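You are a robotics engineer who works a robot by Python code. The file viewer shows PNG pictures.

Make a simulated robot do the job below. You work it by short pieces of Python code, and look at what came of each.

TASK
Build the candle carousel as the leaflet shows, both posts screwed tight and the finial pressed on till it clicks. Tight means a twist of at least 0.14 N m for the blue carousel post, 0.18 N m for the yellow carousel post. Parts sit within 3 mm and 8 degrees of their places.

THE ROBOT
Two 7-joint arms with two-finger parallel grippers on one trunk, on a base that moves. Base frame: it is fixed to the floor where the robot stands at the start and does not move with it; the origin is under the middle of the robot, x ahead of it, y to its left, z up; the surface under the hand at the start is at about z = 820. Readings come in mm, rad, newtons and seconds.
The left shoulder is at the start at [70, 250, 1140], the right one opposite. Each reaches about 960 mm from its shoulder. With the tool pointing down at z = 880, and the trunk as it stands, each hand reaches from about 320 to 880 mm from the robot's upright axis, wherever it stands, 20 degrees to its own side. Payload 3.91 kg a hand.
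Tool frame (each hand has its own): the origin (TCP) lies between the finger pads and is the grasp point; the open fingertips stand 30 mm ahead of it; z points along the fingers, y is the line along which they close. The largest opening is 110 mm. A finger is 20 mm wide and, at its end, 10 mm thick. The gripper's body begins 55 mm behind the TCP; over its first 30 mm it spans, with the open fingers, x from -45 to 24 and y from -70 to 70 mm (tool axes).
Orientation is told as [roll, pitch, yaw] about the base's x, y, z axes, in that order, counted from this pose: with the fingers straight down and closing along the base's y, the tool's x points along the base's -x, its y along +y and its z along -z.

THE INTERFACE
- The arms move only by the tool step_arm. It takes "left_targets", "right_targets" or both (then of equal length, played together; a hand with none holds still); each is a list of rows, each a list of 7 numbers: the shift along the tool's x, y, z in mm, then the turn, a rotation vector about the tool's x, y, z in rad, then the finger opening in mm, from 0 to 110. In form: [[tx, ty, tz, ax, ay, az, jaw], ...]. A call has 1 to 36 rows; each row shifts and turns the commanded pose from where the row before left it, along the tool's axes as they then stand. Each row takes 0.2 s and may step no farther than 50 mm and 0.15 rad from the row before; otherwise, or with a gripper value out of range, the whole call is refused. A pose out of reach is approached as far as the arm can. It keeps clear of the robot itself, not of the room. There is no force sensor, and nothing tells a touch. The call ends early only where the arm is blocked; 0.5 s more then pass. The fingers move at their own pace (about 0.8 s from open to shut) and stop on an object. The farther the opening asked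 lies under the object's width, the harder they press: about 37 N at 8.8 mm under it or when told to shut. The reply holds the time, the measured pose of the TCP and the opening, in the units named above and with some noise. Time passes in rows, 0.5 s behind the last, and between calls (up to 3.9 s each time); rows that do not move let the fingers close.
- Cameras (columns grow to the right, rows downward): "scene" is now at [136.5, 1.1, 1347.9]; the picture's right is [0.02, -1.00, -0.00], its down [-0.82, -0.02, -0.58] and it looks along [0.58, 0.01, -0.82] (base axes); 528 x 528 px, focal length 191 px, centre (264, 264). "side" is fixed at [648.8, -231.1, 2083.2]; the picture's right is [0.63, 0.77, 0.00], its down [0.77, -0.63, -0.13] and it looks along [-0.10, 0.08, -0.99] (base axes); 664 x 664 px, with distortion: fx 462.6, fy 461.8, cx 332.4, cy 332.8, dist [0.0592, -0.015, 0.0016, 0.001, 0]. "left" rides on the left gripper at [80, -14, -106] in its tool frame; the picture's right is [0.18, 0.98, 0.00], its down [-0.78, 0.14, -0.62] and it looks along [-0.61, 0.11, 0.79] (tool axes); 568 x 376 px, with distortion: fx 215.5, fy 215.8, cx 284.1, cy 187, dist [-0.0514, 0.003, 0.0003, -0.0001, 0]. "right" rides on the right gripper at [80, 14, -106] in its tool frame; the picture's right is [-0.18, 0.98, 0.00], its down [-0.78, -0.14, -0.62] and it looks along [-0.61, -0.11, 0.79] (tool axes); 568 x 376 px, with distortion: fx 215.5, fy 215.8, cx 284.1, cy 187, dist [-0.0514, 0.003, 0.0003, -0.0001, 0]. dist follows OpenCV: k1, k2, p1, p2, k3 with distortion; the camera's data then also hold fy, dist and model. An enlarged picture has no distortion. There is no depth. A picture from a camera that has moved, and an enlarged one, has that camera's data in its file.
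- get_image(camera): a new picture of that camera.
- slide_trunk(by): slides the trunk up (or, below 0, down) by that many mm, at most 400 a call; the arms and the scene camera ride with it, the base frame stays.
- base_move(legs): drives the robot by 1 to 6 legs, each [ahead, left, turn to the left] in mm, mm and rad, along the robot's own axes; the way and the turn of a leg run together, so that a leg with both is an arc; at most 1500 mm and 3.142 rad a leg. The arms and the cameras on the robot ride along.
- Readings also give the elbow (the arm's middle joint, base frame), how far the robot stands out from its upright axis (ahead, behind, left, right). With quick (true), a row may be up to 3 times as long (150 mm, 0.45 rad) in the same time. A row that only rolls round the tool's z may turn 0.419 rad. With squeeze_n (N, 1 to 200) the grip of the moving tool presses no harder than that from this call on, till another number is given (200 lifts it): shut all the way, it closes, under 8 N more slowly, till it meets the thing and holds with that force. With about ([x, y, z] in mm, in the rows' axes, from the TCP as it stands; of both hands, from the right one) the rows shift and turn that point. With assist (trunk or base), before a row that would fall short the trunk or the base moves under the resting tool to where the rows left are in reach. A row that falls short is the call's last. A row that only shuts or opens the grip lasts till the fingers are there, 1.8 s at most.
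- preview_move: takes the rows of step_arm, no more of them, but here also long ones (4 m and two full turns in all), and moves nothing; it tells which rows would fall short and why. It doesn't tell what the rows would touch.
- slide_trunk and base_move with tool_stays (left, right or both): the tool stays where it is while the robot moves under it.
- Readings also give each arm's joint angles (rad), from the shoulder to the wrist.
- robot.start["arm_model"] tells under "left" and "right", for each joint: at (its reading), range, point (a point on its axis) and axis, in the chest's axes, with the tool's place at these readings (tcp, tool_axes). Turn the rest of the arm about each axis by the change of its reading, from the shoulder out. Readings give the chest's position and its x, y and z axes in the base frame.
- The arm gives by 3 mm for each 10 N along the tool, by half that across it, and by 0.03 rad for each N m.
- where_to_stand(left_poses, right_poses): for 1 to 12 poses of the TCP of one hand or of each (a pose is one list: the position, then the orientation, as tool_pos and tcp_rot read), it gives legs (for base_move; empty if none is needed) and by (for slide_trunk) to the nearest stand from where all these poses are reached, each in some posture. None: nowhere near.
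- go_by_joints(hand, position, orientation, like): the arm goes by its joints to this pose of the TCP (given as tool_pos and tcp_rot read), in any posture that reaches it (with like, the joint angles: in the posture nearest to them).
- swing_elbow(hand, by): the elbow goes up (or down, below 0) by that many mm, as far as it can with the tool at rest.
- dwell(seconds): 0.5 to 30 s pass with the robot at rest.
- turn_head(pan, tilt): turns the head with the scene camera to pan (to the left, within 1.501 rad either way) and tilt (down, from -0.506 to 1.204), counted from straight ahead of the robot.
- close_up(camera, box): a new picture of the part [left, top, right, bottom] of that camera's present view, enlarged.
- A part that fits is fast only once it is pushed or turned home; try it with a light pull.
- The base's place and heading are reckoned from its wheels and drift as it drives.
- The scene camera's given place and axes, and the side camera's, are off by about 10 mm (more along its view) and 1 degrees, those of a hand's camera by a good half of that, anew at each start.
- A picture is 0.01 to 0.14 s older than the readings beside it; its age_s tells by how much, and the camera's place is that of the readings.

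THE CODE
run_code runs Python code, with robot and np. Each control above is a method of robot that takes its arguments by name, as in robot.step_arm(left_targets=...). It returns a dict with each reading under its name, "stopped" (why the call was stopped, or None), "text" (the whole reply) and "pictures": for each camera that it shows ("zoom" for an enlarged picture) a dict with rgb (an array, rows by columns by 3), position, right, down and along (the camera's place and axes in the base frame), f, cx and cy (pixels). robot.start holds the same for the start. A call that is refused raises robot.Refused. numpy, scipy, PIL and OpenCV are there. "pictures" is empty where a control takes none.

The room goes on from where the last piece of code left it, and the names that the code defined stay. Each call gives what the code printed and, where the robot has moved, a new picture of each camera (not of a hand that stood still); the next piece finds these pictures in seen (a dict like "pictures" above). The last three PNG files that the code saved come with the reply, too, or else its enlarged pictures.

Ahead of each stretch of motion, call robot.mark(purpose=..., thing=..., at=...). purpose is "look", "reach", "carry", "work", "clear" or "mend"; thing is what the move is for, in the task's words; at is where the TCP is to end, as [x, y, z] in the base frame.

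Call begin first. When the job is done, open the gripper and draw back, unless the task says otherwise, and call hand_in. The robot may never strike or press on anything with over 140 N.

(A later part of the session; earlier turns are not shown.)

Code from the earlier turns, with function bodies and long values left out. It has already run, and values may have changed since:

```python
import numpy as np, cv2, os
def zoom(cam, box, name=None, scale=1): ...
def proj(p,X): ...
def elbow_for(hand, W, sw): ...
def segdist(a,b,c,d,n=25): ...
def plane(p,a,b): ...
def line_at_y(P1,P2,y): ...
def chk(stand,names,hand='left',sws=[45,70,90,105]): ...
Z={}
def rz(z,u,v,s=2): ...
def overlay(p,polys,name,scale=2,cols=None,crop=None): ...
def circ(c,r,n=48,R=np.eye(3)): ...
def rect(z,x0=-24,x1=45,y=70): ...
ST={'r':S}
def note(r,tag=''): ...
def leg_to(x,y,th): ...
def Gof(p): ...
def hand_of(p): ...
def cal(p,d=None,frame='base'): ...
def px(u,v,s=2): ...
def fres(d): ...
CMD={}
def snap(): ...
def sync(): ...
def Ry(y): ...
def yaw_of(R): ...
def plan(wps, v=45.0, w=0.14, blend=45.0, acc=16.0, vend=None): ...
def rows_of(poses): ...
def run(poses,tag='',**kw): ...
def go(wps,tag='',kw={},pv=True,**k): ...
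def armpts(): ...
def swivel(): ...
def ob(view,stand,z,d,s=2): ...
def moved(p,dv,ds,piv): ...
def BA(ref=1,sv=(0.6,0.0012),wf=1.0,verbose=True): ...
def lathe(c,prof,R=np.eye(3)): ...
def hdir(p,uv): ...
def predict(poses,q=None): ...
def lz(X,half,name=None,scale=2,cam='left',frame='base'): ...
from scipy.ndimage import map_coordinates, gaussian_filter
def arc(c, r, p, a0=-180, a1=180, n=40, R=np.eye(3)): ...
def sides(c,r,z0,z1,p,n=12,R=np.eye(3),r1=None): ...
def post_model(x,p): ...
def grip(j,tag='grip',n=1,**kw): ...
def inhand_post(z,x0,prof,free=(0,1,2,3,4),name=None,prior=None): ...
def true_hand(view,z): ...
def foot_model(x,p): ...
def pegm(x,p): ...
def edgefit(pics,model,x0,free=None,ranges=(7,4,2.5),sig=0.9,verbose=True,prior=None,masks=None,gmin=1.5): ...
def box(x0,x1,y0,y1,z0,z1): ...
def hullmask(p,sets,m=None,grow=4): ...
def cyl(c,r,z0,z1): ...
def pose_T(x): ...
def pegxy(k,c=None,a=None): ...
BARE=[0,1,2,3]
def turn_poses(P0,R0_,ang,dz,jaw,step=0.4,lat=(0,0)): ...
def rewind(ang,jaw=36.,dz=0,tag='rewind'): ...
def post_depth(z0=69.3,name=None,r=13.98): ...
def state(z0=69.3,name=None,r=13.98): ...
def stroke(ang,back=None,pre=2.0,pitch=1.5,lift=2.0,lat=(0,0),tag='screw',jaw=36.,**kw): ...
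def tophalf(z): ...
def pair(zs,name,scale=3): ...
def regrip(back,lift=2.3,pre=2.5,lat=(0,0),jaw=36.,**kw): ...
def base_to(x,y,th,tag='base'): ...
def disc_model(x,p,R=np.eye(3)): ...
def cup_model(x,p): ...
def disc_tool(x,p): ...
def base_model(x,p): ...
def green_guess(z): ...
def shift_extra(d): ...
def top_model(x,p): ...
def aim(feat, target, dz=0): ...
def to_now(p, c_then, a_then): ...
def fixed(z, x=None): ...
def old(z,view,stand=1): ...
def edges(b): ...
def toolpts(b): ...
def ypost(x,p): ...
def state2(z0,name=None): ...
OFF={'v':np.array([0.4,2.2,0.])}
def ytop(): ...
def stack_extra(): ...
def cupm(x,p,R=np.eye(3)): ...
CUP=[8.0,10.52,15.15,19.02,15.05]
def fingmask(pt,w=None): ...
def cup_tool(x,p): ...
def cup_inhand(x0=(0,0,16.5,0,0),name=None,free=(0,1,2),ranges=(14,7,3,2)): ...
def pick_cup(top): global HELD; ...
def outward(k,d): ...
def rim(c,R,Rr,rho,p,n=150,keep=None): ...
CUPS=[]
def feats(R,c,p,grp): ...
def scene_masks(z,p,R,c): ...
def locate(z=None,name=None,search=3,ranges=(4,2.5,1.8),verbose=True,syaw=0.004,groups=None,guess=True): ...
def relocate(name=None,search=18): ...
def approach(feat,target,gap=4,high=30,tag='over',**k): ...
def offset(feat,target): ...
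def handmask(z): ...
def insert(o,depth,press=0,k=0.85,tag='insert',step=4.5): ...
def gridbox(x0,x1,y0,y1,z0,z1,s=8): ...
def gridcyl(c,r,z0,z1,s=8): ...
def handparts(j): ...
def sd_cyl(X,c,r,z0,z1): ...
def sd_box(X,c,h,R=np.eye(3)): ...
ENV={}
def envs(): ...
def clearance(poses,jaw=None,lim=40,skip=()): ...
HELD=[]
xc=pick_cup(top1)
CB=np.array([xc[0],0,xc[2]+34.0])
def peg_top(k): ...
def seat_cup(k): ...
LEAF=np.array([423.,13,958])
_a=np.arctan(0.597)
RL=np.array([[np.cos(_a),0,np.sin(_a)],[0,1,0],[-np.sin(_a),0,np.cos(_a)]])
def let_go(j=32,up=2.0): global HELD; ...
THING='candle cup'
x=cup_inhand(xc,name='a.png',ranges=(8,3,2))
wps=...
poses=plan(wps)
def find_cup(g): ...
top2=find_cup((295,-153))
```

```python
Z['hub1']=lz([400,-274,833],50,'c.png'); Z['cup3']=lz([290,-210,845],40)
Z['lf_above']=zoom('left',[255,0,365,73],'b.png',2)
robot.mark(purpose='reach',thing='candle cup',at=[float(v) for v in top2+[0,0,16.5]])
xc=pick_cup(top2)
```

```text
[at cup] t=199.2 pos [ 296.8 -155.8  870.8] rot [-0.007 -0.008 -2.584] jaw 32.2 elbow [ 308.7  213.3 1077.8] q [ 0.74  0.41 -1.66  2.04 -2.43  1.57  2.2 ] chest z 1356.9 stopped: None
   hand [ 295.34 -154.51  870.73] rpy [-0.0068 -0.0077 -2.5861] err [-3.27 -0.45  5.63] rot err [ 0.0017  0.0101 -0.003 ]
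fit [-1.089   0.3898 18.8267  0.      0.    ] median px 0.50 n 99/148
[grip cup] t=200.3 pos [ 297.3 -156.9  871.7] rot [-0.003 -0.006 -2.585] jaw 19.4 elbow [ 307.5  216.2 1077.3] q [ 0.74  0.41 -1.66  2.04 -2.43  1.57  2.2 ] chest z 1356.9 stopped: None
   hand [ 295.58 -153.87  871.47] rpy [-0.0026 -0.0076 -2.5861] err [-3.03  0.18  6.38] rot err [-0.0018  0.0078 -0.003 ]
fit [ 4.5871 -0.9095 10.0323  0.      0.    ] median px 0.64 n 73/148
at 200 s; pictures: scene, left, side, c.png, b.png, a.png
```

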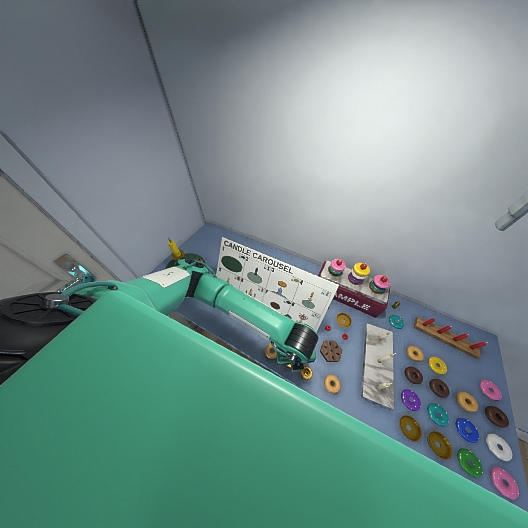

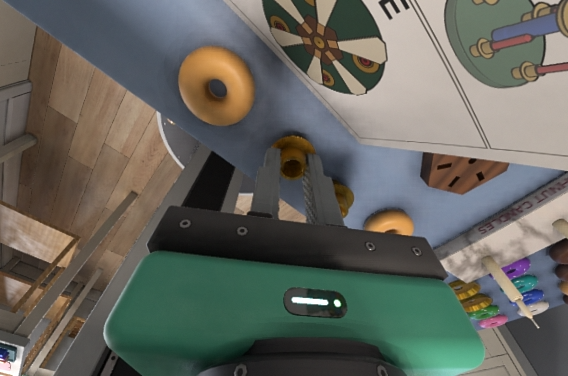

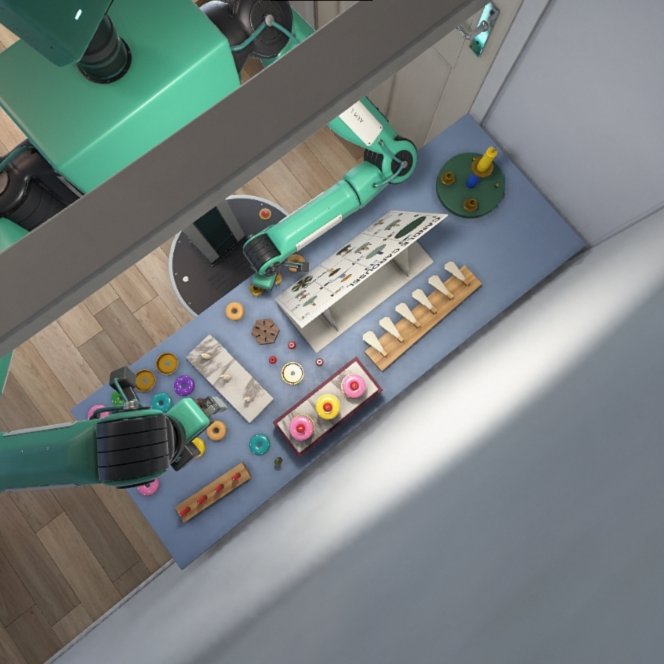

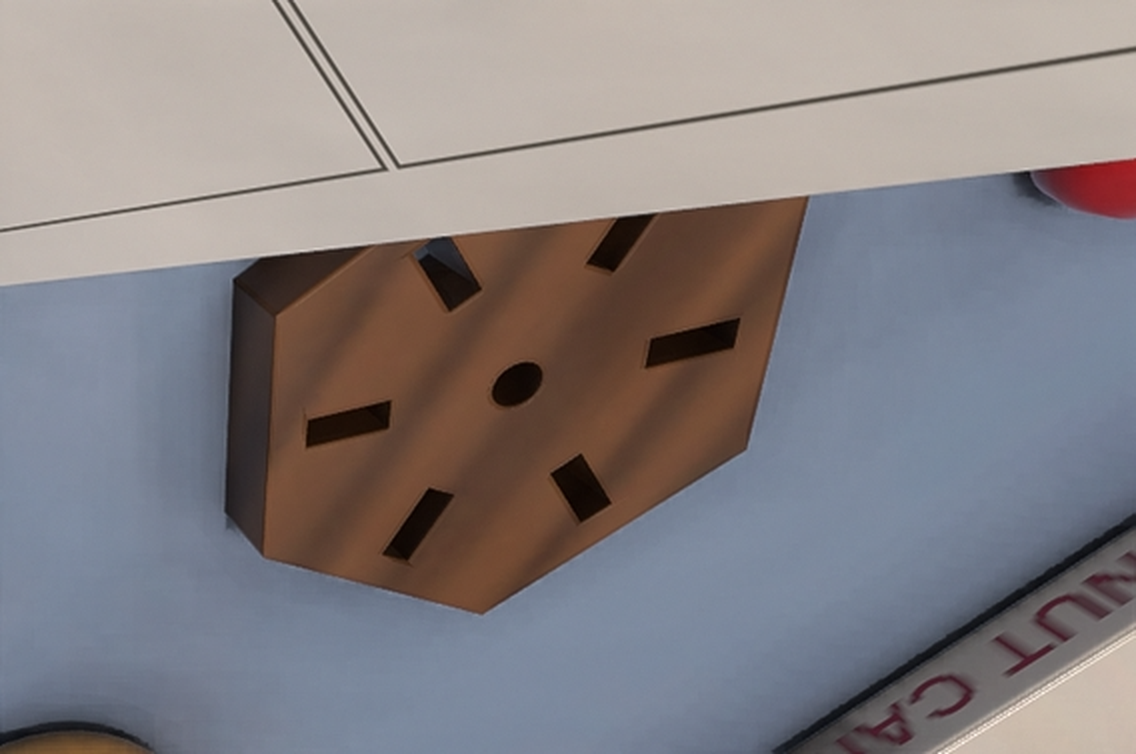

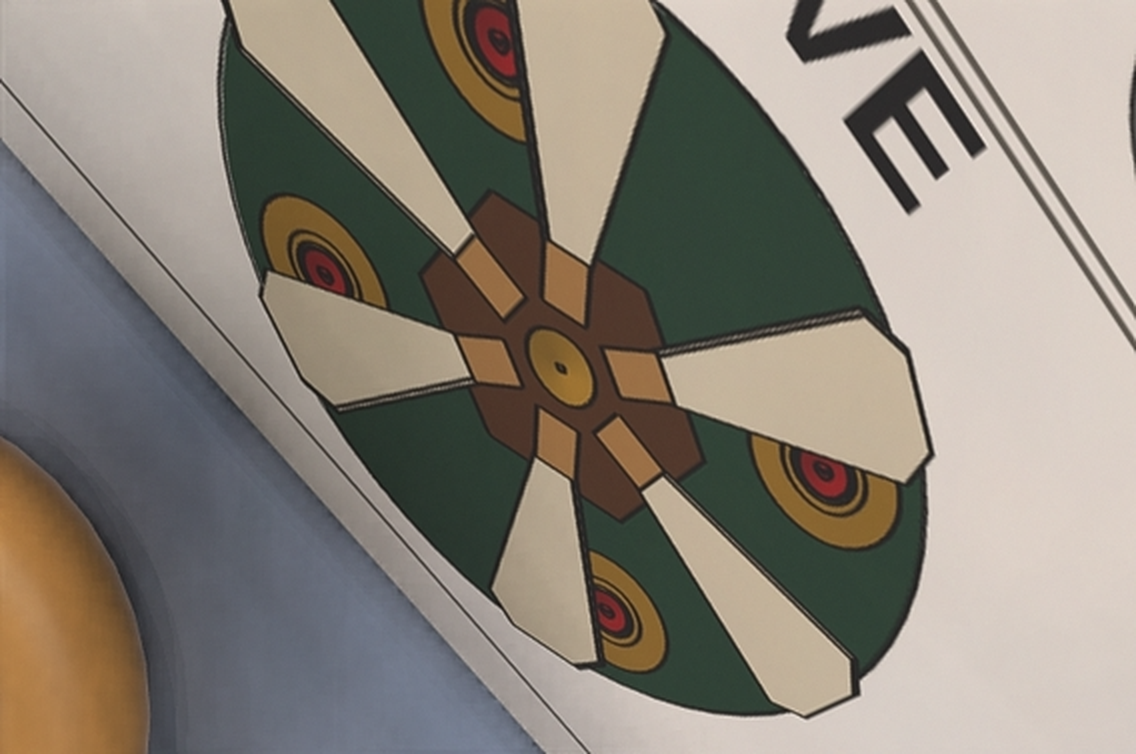

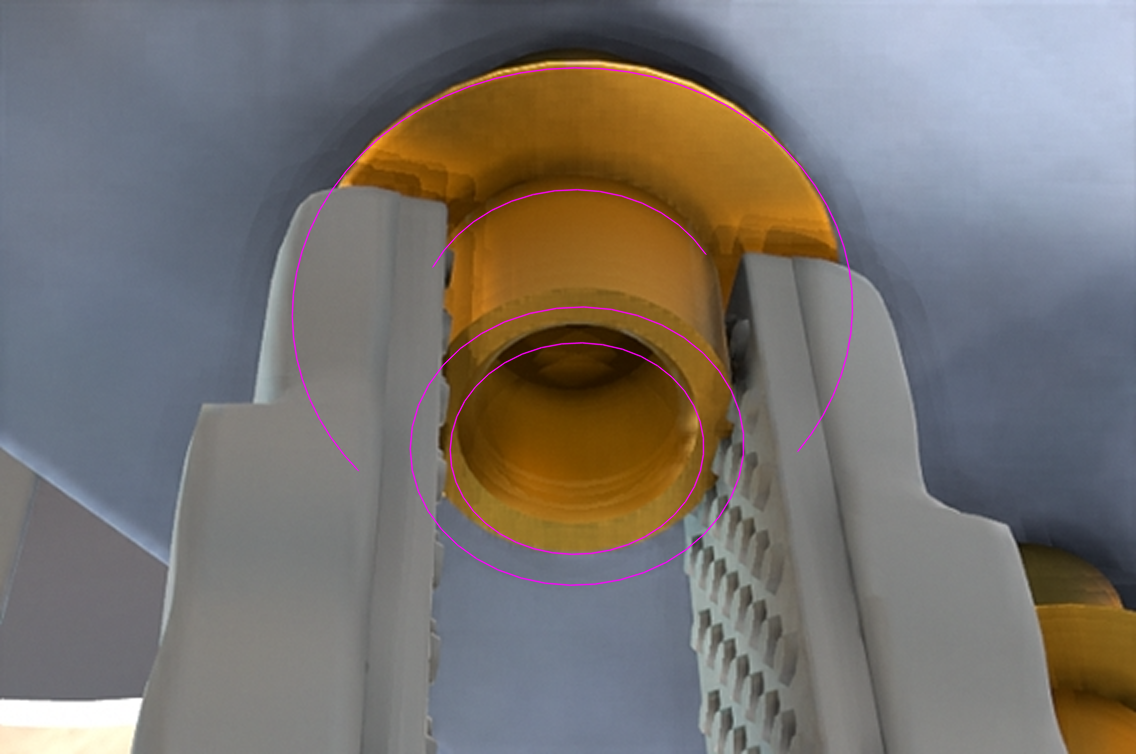

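```python
def edgescore(p,polys,mask=None,cap=8):
    if 'g_' not in p or p['g_'][0] is not p['rgb']:
        im=gaussian_filter(p['rgb'].astype(float),(1,1,0)); p['g_']=(p['rgb'],np.gradient(im,axis=1),np.gradient(im,axis=0))
    _,gx,gy=p['g_']; uv=[proj(p,P) for P in polys]; t=np.concatenate([np.gradient(a,axis=0) for a in uv]); t/=np.linalg.norm(t,axis=1)[:,None]+1e-9
    uv=np.round(np.concatenate(uv)).astype(int); ok=(uv[:,0]>=0)&(uv[:,1]>=0)&(uv[:,0]<gx.shape[1])&(uv[:,1]<gx.shape[0]); u,v=uv[ok].T
    g=np.minimum(np.linalg.norm(-gx[v,u]*t[ok,1:2]+gy[v,u]*t[ok,0:1],axis=1),cap)
    return (g*(mask[v,u]==0)).sum() if mask is not None else g.sum()
def cup_inhand(x0=(0,0,16.5,0,0),name=None,free=(0,1,2),ranges=(4,2.5,2)):
    z=lz([0,0,25],26,frame='tool'); pt=cal(z,frame='tool'); m=fingmask(pt)
    ys=(0,) if ST['r']['left_grip_width']<22 else np.arange(-3,3.1,.6)
    b=max((edgescore(pt,cup_tool([a,y,c,0,0],pt),m),a,y,c) for a in np.arange(-4,4.1,.4) for y in ys for c in np.arange(14.5,21,1.))
    x=edgefit([pt],cup_tool,[*b[1:],0,0],free=free,ranges=(4,2.5,2),masks=[m],gmin=1.0)
    if name: overlay(pt,cup_tool(x,pt),name)
    return x
xc=cup_inhand(name='a.png'); x=cup_inhand(free=(0,1,2,3,4))
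```

```text
fit [ 1.6147 -0.0998 17.7834  0.      0.    ] median px 0.26 n 96/148
fit [ 1.5039 -0.0852 17.9118 -0.0013  0.0098] median px 0.24 n 95/148
at 200 s; pictures: a.png
```

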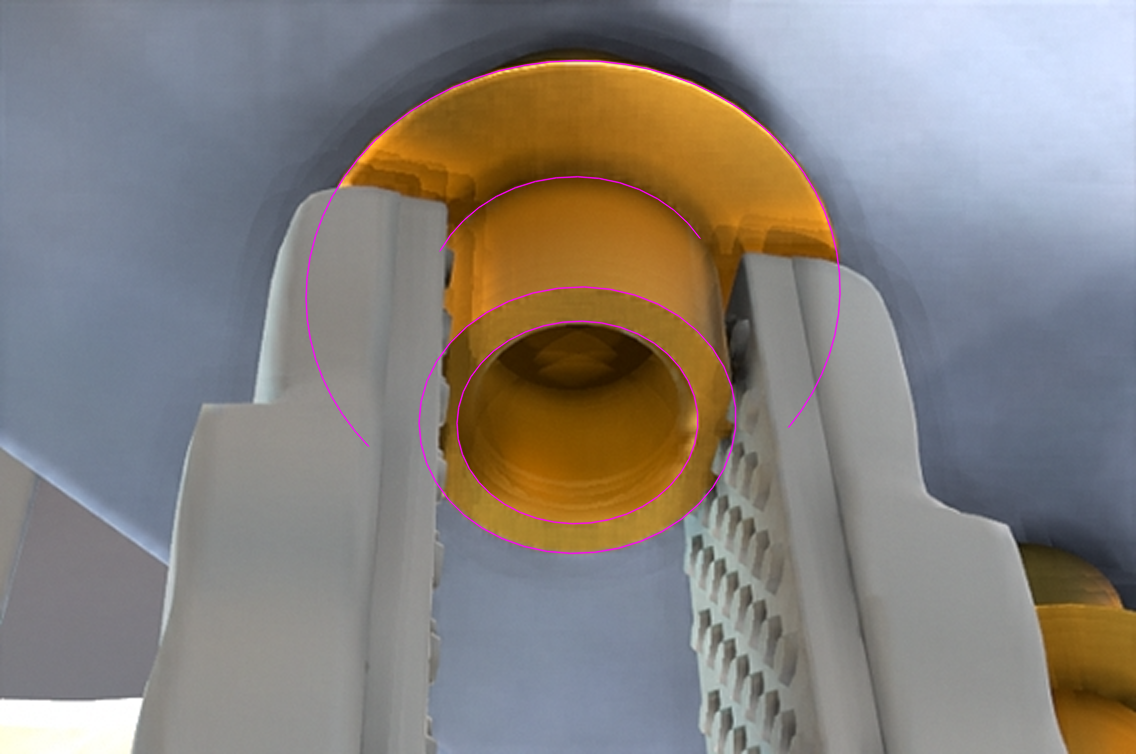

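```python
CB=xc[:3]*[1,0,1]+34*(ST['R'].T@[0,0,-1.]); print(CB); HELD=[cyl(CB,10.5,18,52),cyl(CB,19,33,36)]
hv=outward(0,10); hv[2]=990
wps=[(CMD['P']+[0,10,80],None,None),((330,280,1010),np.radians(215),None),((505,385,1015),None,None),(hv,np.radians(223),None)]
poses=plan(wps); m=clearance(poses); predict(poses)
if m>12:
    robot.mark(purpose='carry',thing='candle cup',at=[float(v) for v in pegxy(0)+[0,0,CB[2]]])
    go(wps,'hover peg'); OFF['v']=np.zeros(3); locate(name='b.png',search=5); x=cup_inhand(name='a.png')
```

```text
[ 1.87  0.09 51.78]
clearance (21 rows): box-post 17@18; cam-wallL 18@20; held-leaflet 21@0; body-post 21@17; fing-post 23@17; fing-leaflet 25@0; cam-leaflet 25@0; held-post 26@18
predict: end q [ 1.02  1.32 -1.34  1.28 -1.61  1.24  0.67] err 0.0 elbow [ 151.7   453.99 1300.34] leaflet clearance end 292 min 179 q7 range 0.67 2.23
[hover peg] t=205.7 pos [498.9 501.7 992.4] rot [-0.004 -0.006 -2.393] jaw 19.0 elbow [ 149.9  455.1 1299.5] q [ 0.98  1.33 -1.28  1.3  -1.63  1.27  0.68] chest z 1357.6 stopped: None
   hand [496.68 502.35 994.02] rpy [-0.0038 -0.0059 -2.3946] err [-2.19 -0.03  4.02] rot err [-0.0012  0.0069 -0.0035]
  true hand [501.19 502.37 992.27]  minus cmd [ 2.31 -0.    2.27] rot-cmd [-0.0015  0.0071 -0.0034] | fit z 839.71 tilt 0.0003 -0.0002
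fit [ 1.6966 -0.0977 17.7487  0.      0.    ] median px 0.22 n 92/148
at 206 s; pictures: scene, left, side, b.png, a.png
```

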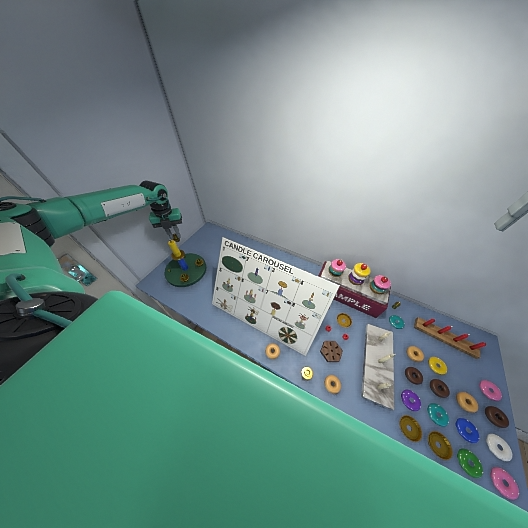

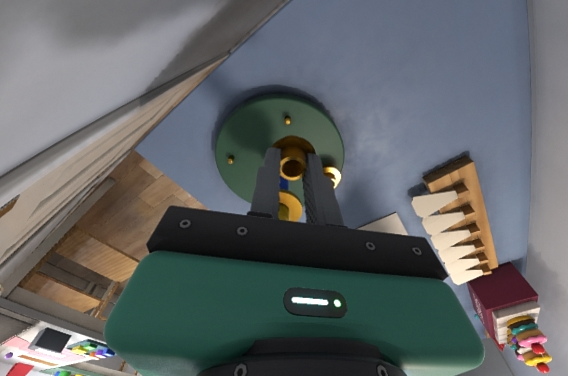

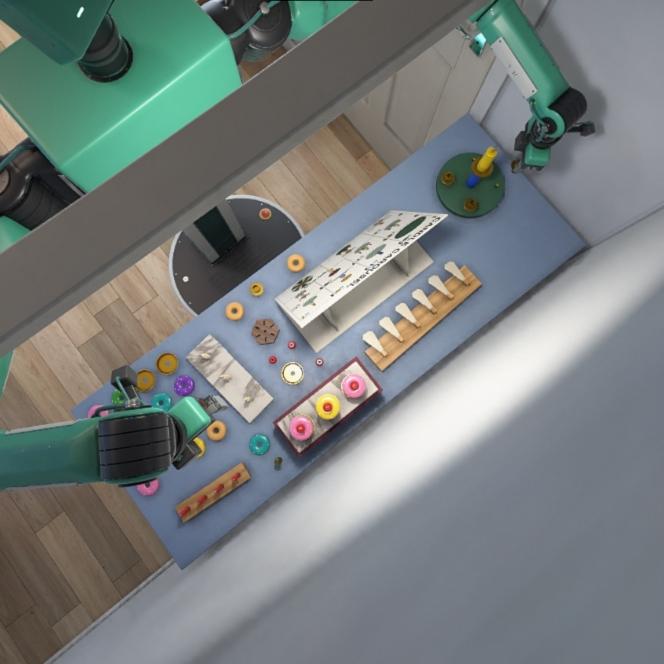

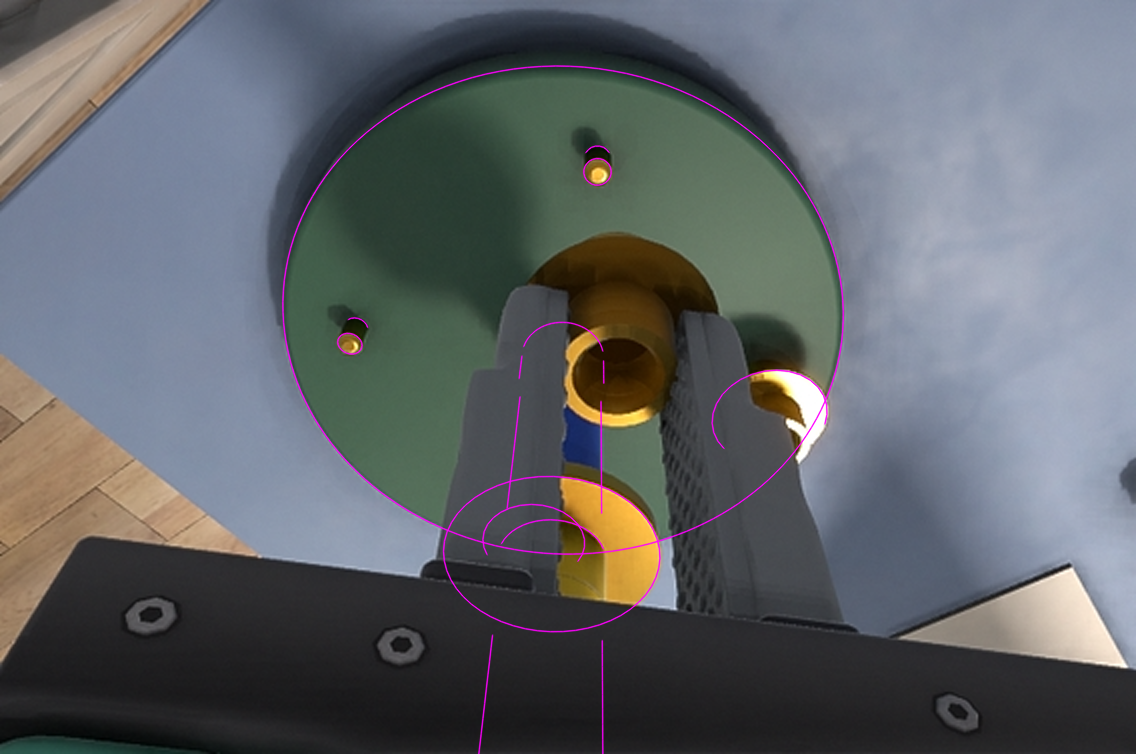

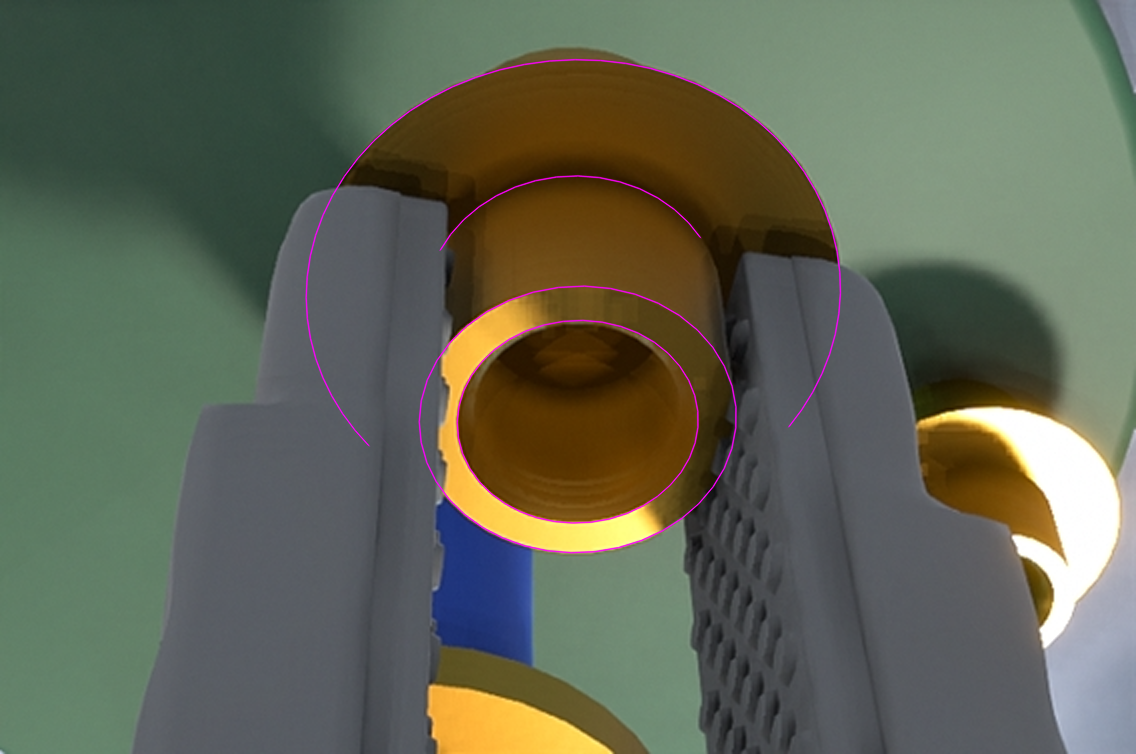

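```python
Z['bl_a']=fixed(zoom('left',[395,150,515,230],'c.png',2))
t=seat_cup(0)
```

```text
[over] t=207.1 pos [486.7 492.8 905.3] rot [-0.004 -0.006 -2.392] jaw 19.0 elbow [ 160.7  448.8 1271.4] q [ 0.9   1.26 -1.37  1.22 -1.61  1.09  0.67] chest z 1357.6 stopped: None
   hand [486.48 494.75 905.29] rpy [-0.0044 -0.0069 -2.3912] err [-1.78  0.4   2.77] rot err [-0.0014  0.008  -0.0001]
  true hand [489.43 494.01 904.05]  minus cmd [ 1.17 -0.34  1.53] rot-cmd [-0.0017  0.0078 -0.0043] | fit z 839.23 tilt 0.0003 0.0002
  feature minus target [-1.17 -0.35  3.26]
[insert] t=208.6 pos [488.7 491.3 891.6] rot [-0.003 -0.005 -2.391] jaw 19.0 elbow [ 166.9  441.5 1265.4] q [ 0.88  1.23 -1.38  1.19 -1.61  1.06  0.66] chest z 1356.7 stopped: None
   hand [486.85 493.22 890.17] rpy [-0.0044 -0.0004 -2.3933] err [-2.41 -1.42  4.91] rot err [ 0.0029  0.0033 -0.0022]
  true hand [490.97 493.05 889.8 ]  minus cmd [ 1.71 -1.6   4.54] rot-cmd [ 0.003   0.0037 -0.0039] | fit z 838.36 tilt -0.0001 -0.0004
fit [ 1.682  -0.0919 17.7682  0.      0.    ] median px 0.24 n 92/148
cup top [ 0.44 -1.16 34.03]
at 209 s; pictures: scene, left, side, c.png, b.png, a.png
```

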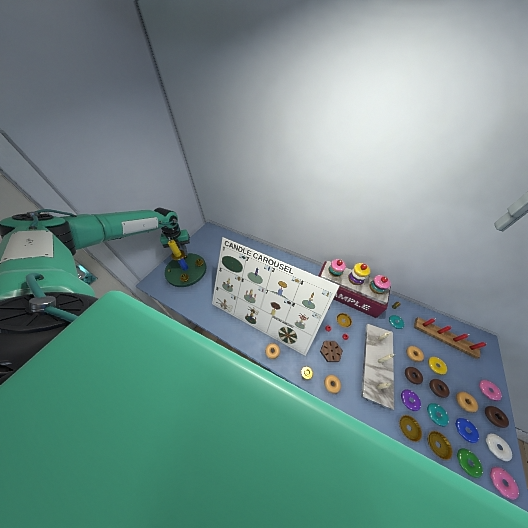

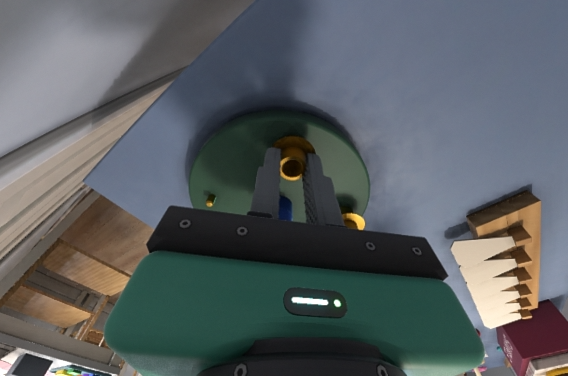

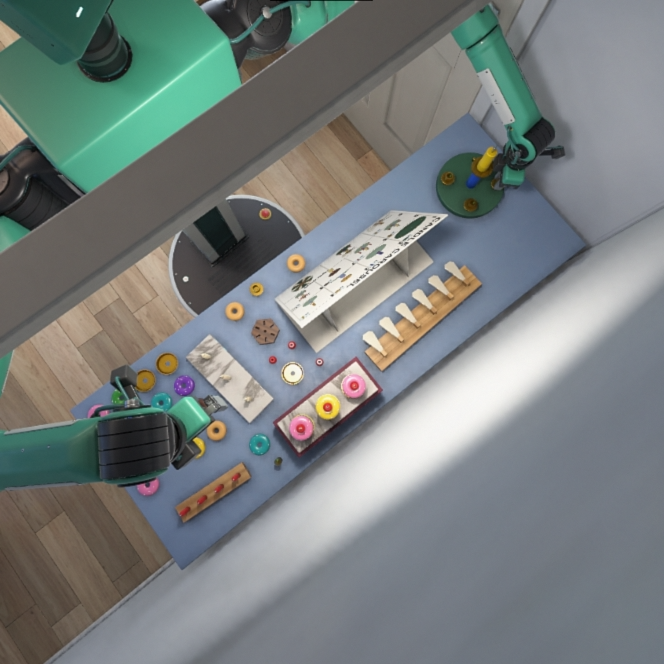

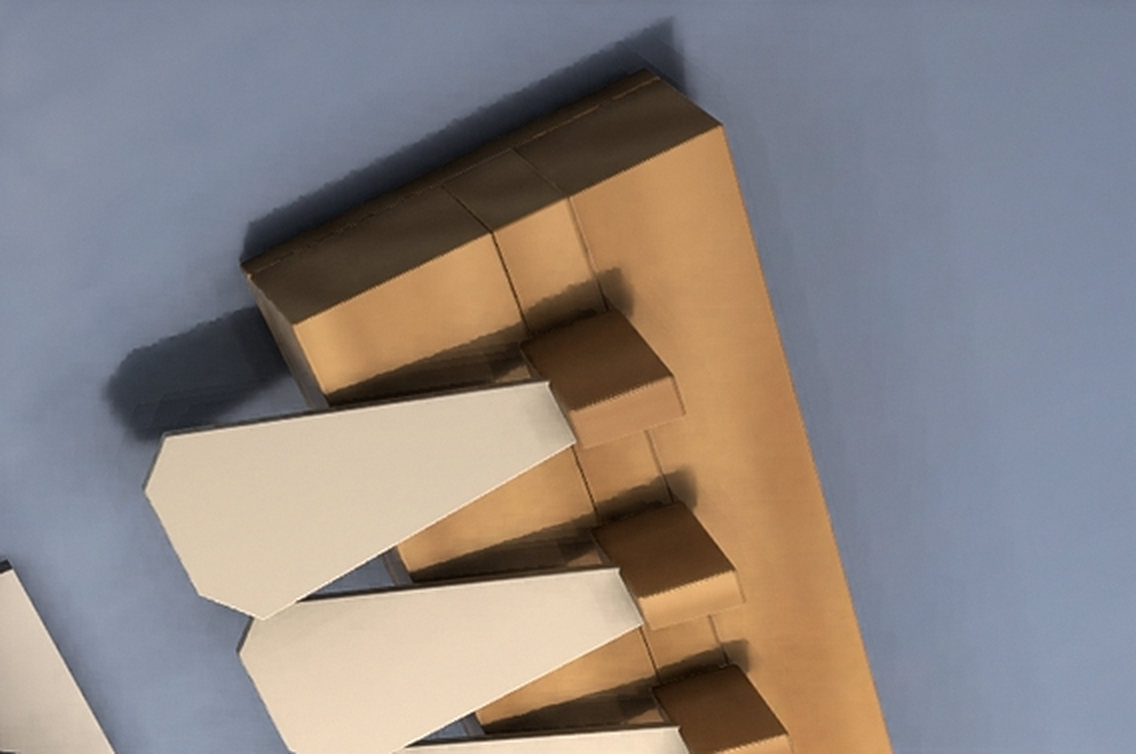

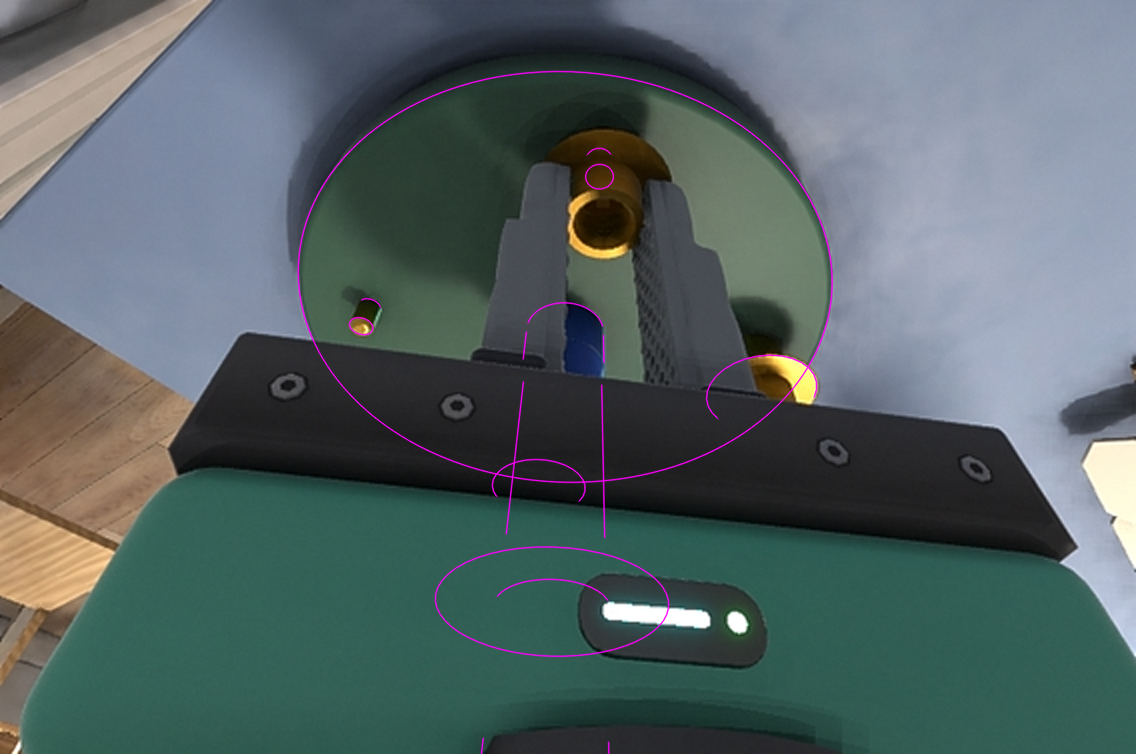

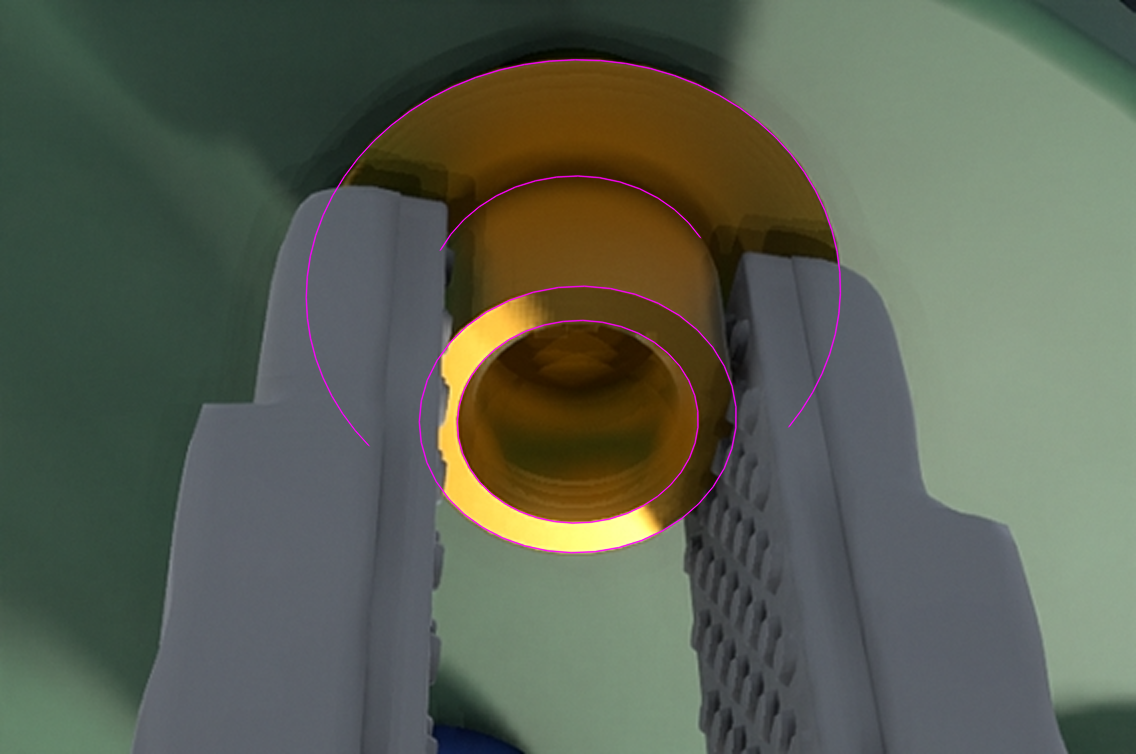

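```python
Z['bl_b']=fixed(zoom('left',[435,178,565,264],'c.png',2))
let_go(); BARE.remove(0); CUPS.append(0)
locate(); x=cup_inhand(name='a.png'); print('cup top',ST['Th']+ST['Rt']@x[:3]-pegxy(0))
p=cal(Z['cup3']); x3=edgefit([p],cupm,[291,-210,853.2,*CUP],free=(0,1),ranges=(30,15,6,3),gmin=2); print(x3[:3])
wps=[(np.r_[outward(0,6)[:2],1010],None,None),((500,380,1020),None,None),((330,280,1010),None,None),((x3[0],x3[1],945),np.radians(222),33)]
poses=plan(wps); m=clearance(poses); predict(poses)
```

```text
[open] t=209.2 pos [487.4 493.2 890.4] rot [-0.003 -0.006 -2.391] jaw 31.7 elbow [ 165.   443.1 1268. ] q [ 0.88  1.24 -1.38  1.19 -1.61  1.06  0.66] chest z 1356.6 stopped: None
   hand [486.16 492.09 890.31] rpy [-0.0046 -0.0046 -2.3924] err [-3.1  -2.56  3.05] rot err [ 0.0002  0.0065 -0.0014]
  true hand [490.08 493.48 888.67]  minus cmd [ 0.83 -1.17  1.41] rot-cmd [-0.0013  0.0058 -0.0003] | fit z 839.60 tilt 0.0015 0.0007
fit [ 2.3488  0.3028 16.7671  0.      0.    ] median px 0.24 n 125/148
cup top [ 0.27 -0.64 33.89]
fit [ 290.0534 -212.7724  853.2       8.       10.52     15.15     19.02     15.05  ] median px 0.23 n 107/148
[ 290.05 -212.77  853.2 ]
clearance (23 rows): fing-cup0 5@0; box-post 9@0; fing-post 14@4; body-post 19@0; wrist-post 19@0; cam-wallL 22@2
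predict: end q [ 0.79  0.23 -1.58  2.08 -2.33  1.76  2.48] err 0.0 elbow [ 338.9  150.4 1079.9] leaflet clearance end 169 min 169 q7 range 0.66 2.48
at 209 s; pictures: scene, left, side, c.png, a.png
```

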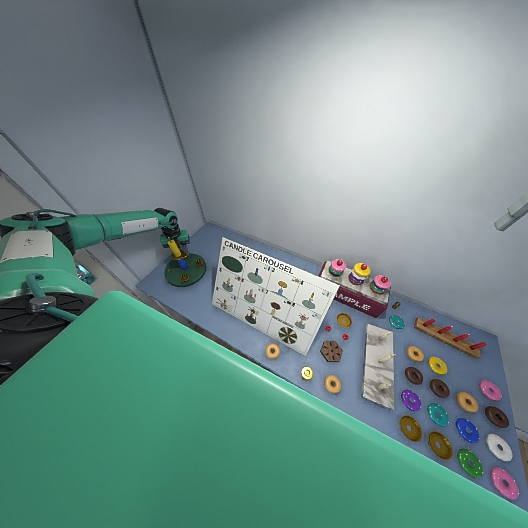

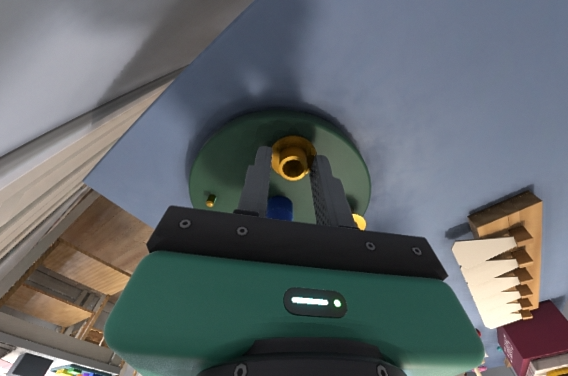

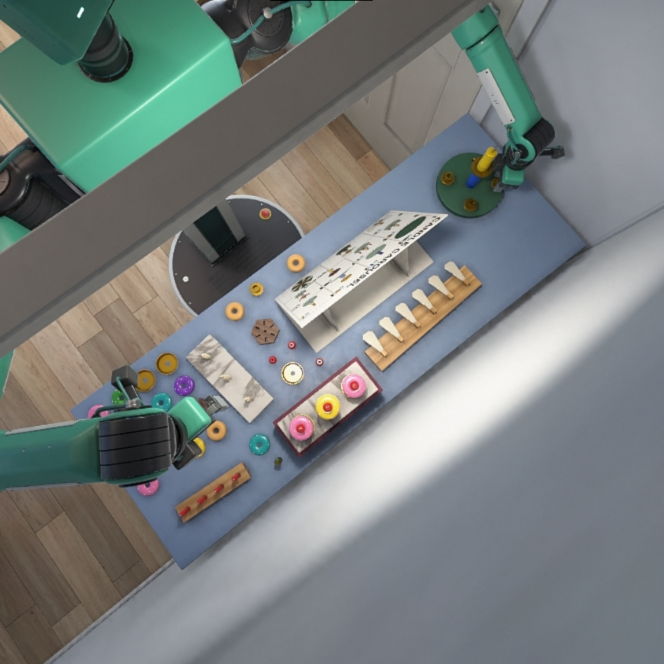

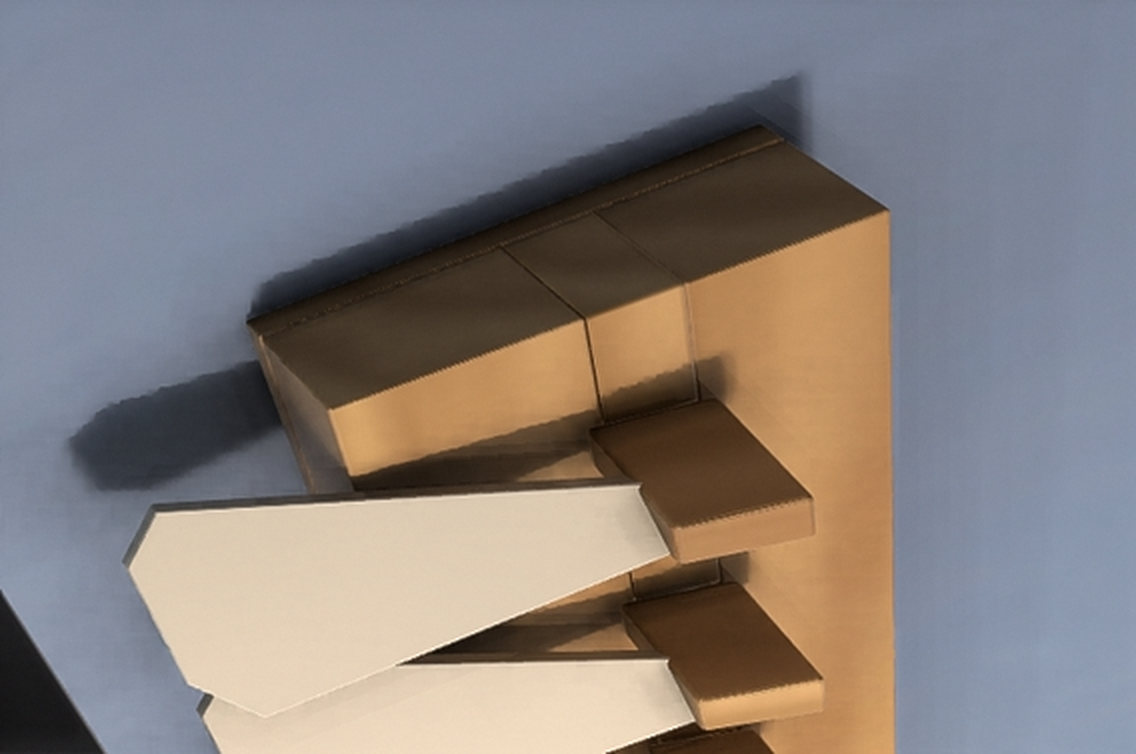

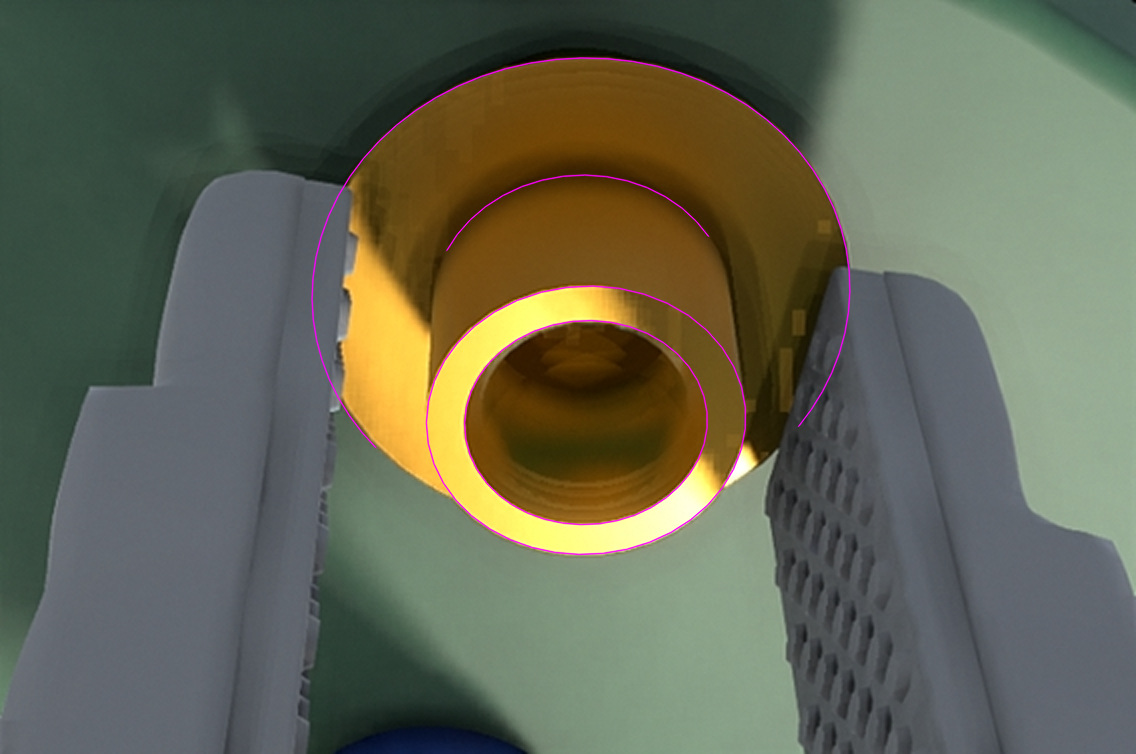

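```python
wps=[(np.r_[outward(0,8)[:2],1012],None,None),((520,385,1020),None,None),((330,280,1010),None,None),((x3[0]+1,x3[1],945),np.radians(222),33)]
poses=plan(wps); m=clearance(poses)
robot.mark(purpose='reach',thing='candle cup',at=[290,-213,870])
go(wps,'hover cup3'); top3=find_cup(x3)
Z['hub2']=lz([400,-274,833],50,'c.png')
```

```text
clearance (23 rows): fing-cup0 5@0; box-post 9@0; body-post 19@0; wrist-post 19@0; cam-wallL 21@2; fing-post 27@4
[hover cup3] t=215.0 pos [ 291.1 -213.4  952.3] rot [-0.003 -0.006 -2.41 ] jaw 31.7 elbow [ 343.4  148.7 1085.4] q [ 0.82  0.23 -1.59  2.1  -2.31  1.76  2.5 ] chest z 1355.1 stopped: None
   hand [ 289.26 -214.26  953.25] rpy [-0.0007 -0.0045 -2.4093] err [-1.79 -1.49  8.25] rot err [-0.0025  0.0039 -0.0008]
fit [ 288.9924 -214.5408  853.6       8.       10.52     15.15     19.02     15.05  ] median px 0.22 n 148/148
fit [ 289.2055 -214.2275  854.6425    8.       10.52     15.15     19.02     15.05  ] median px 0.01 n 148/148
at 215 s; pictures: scene, left, side, a.png, c.png
```

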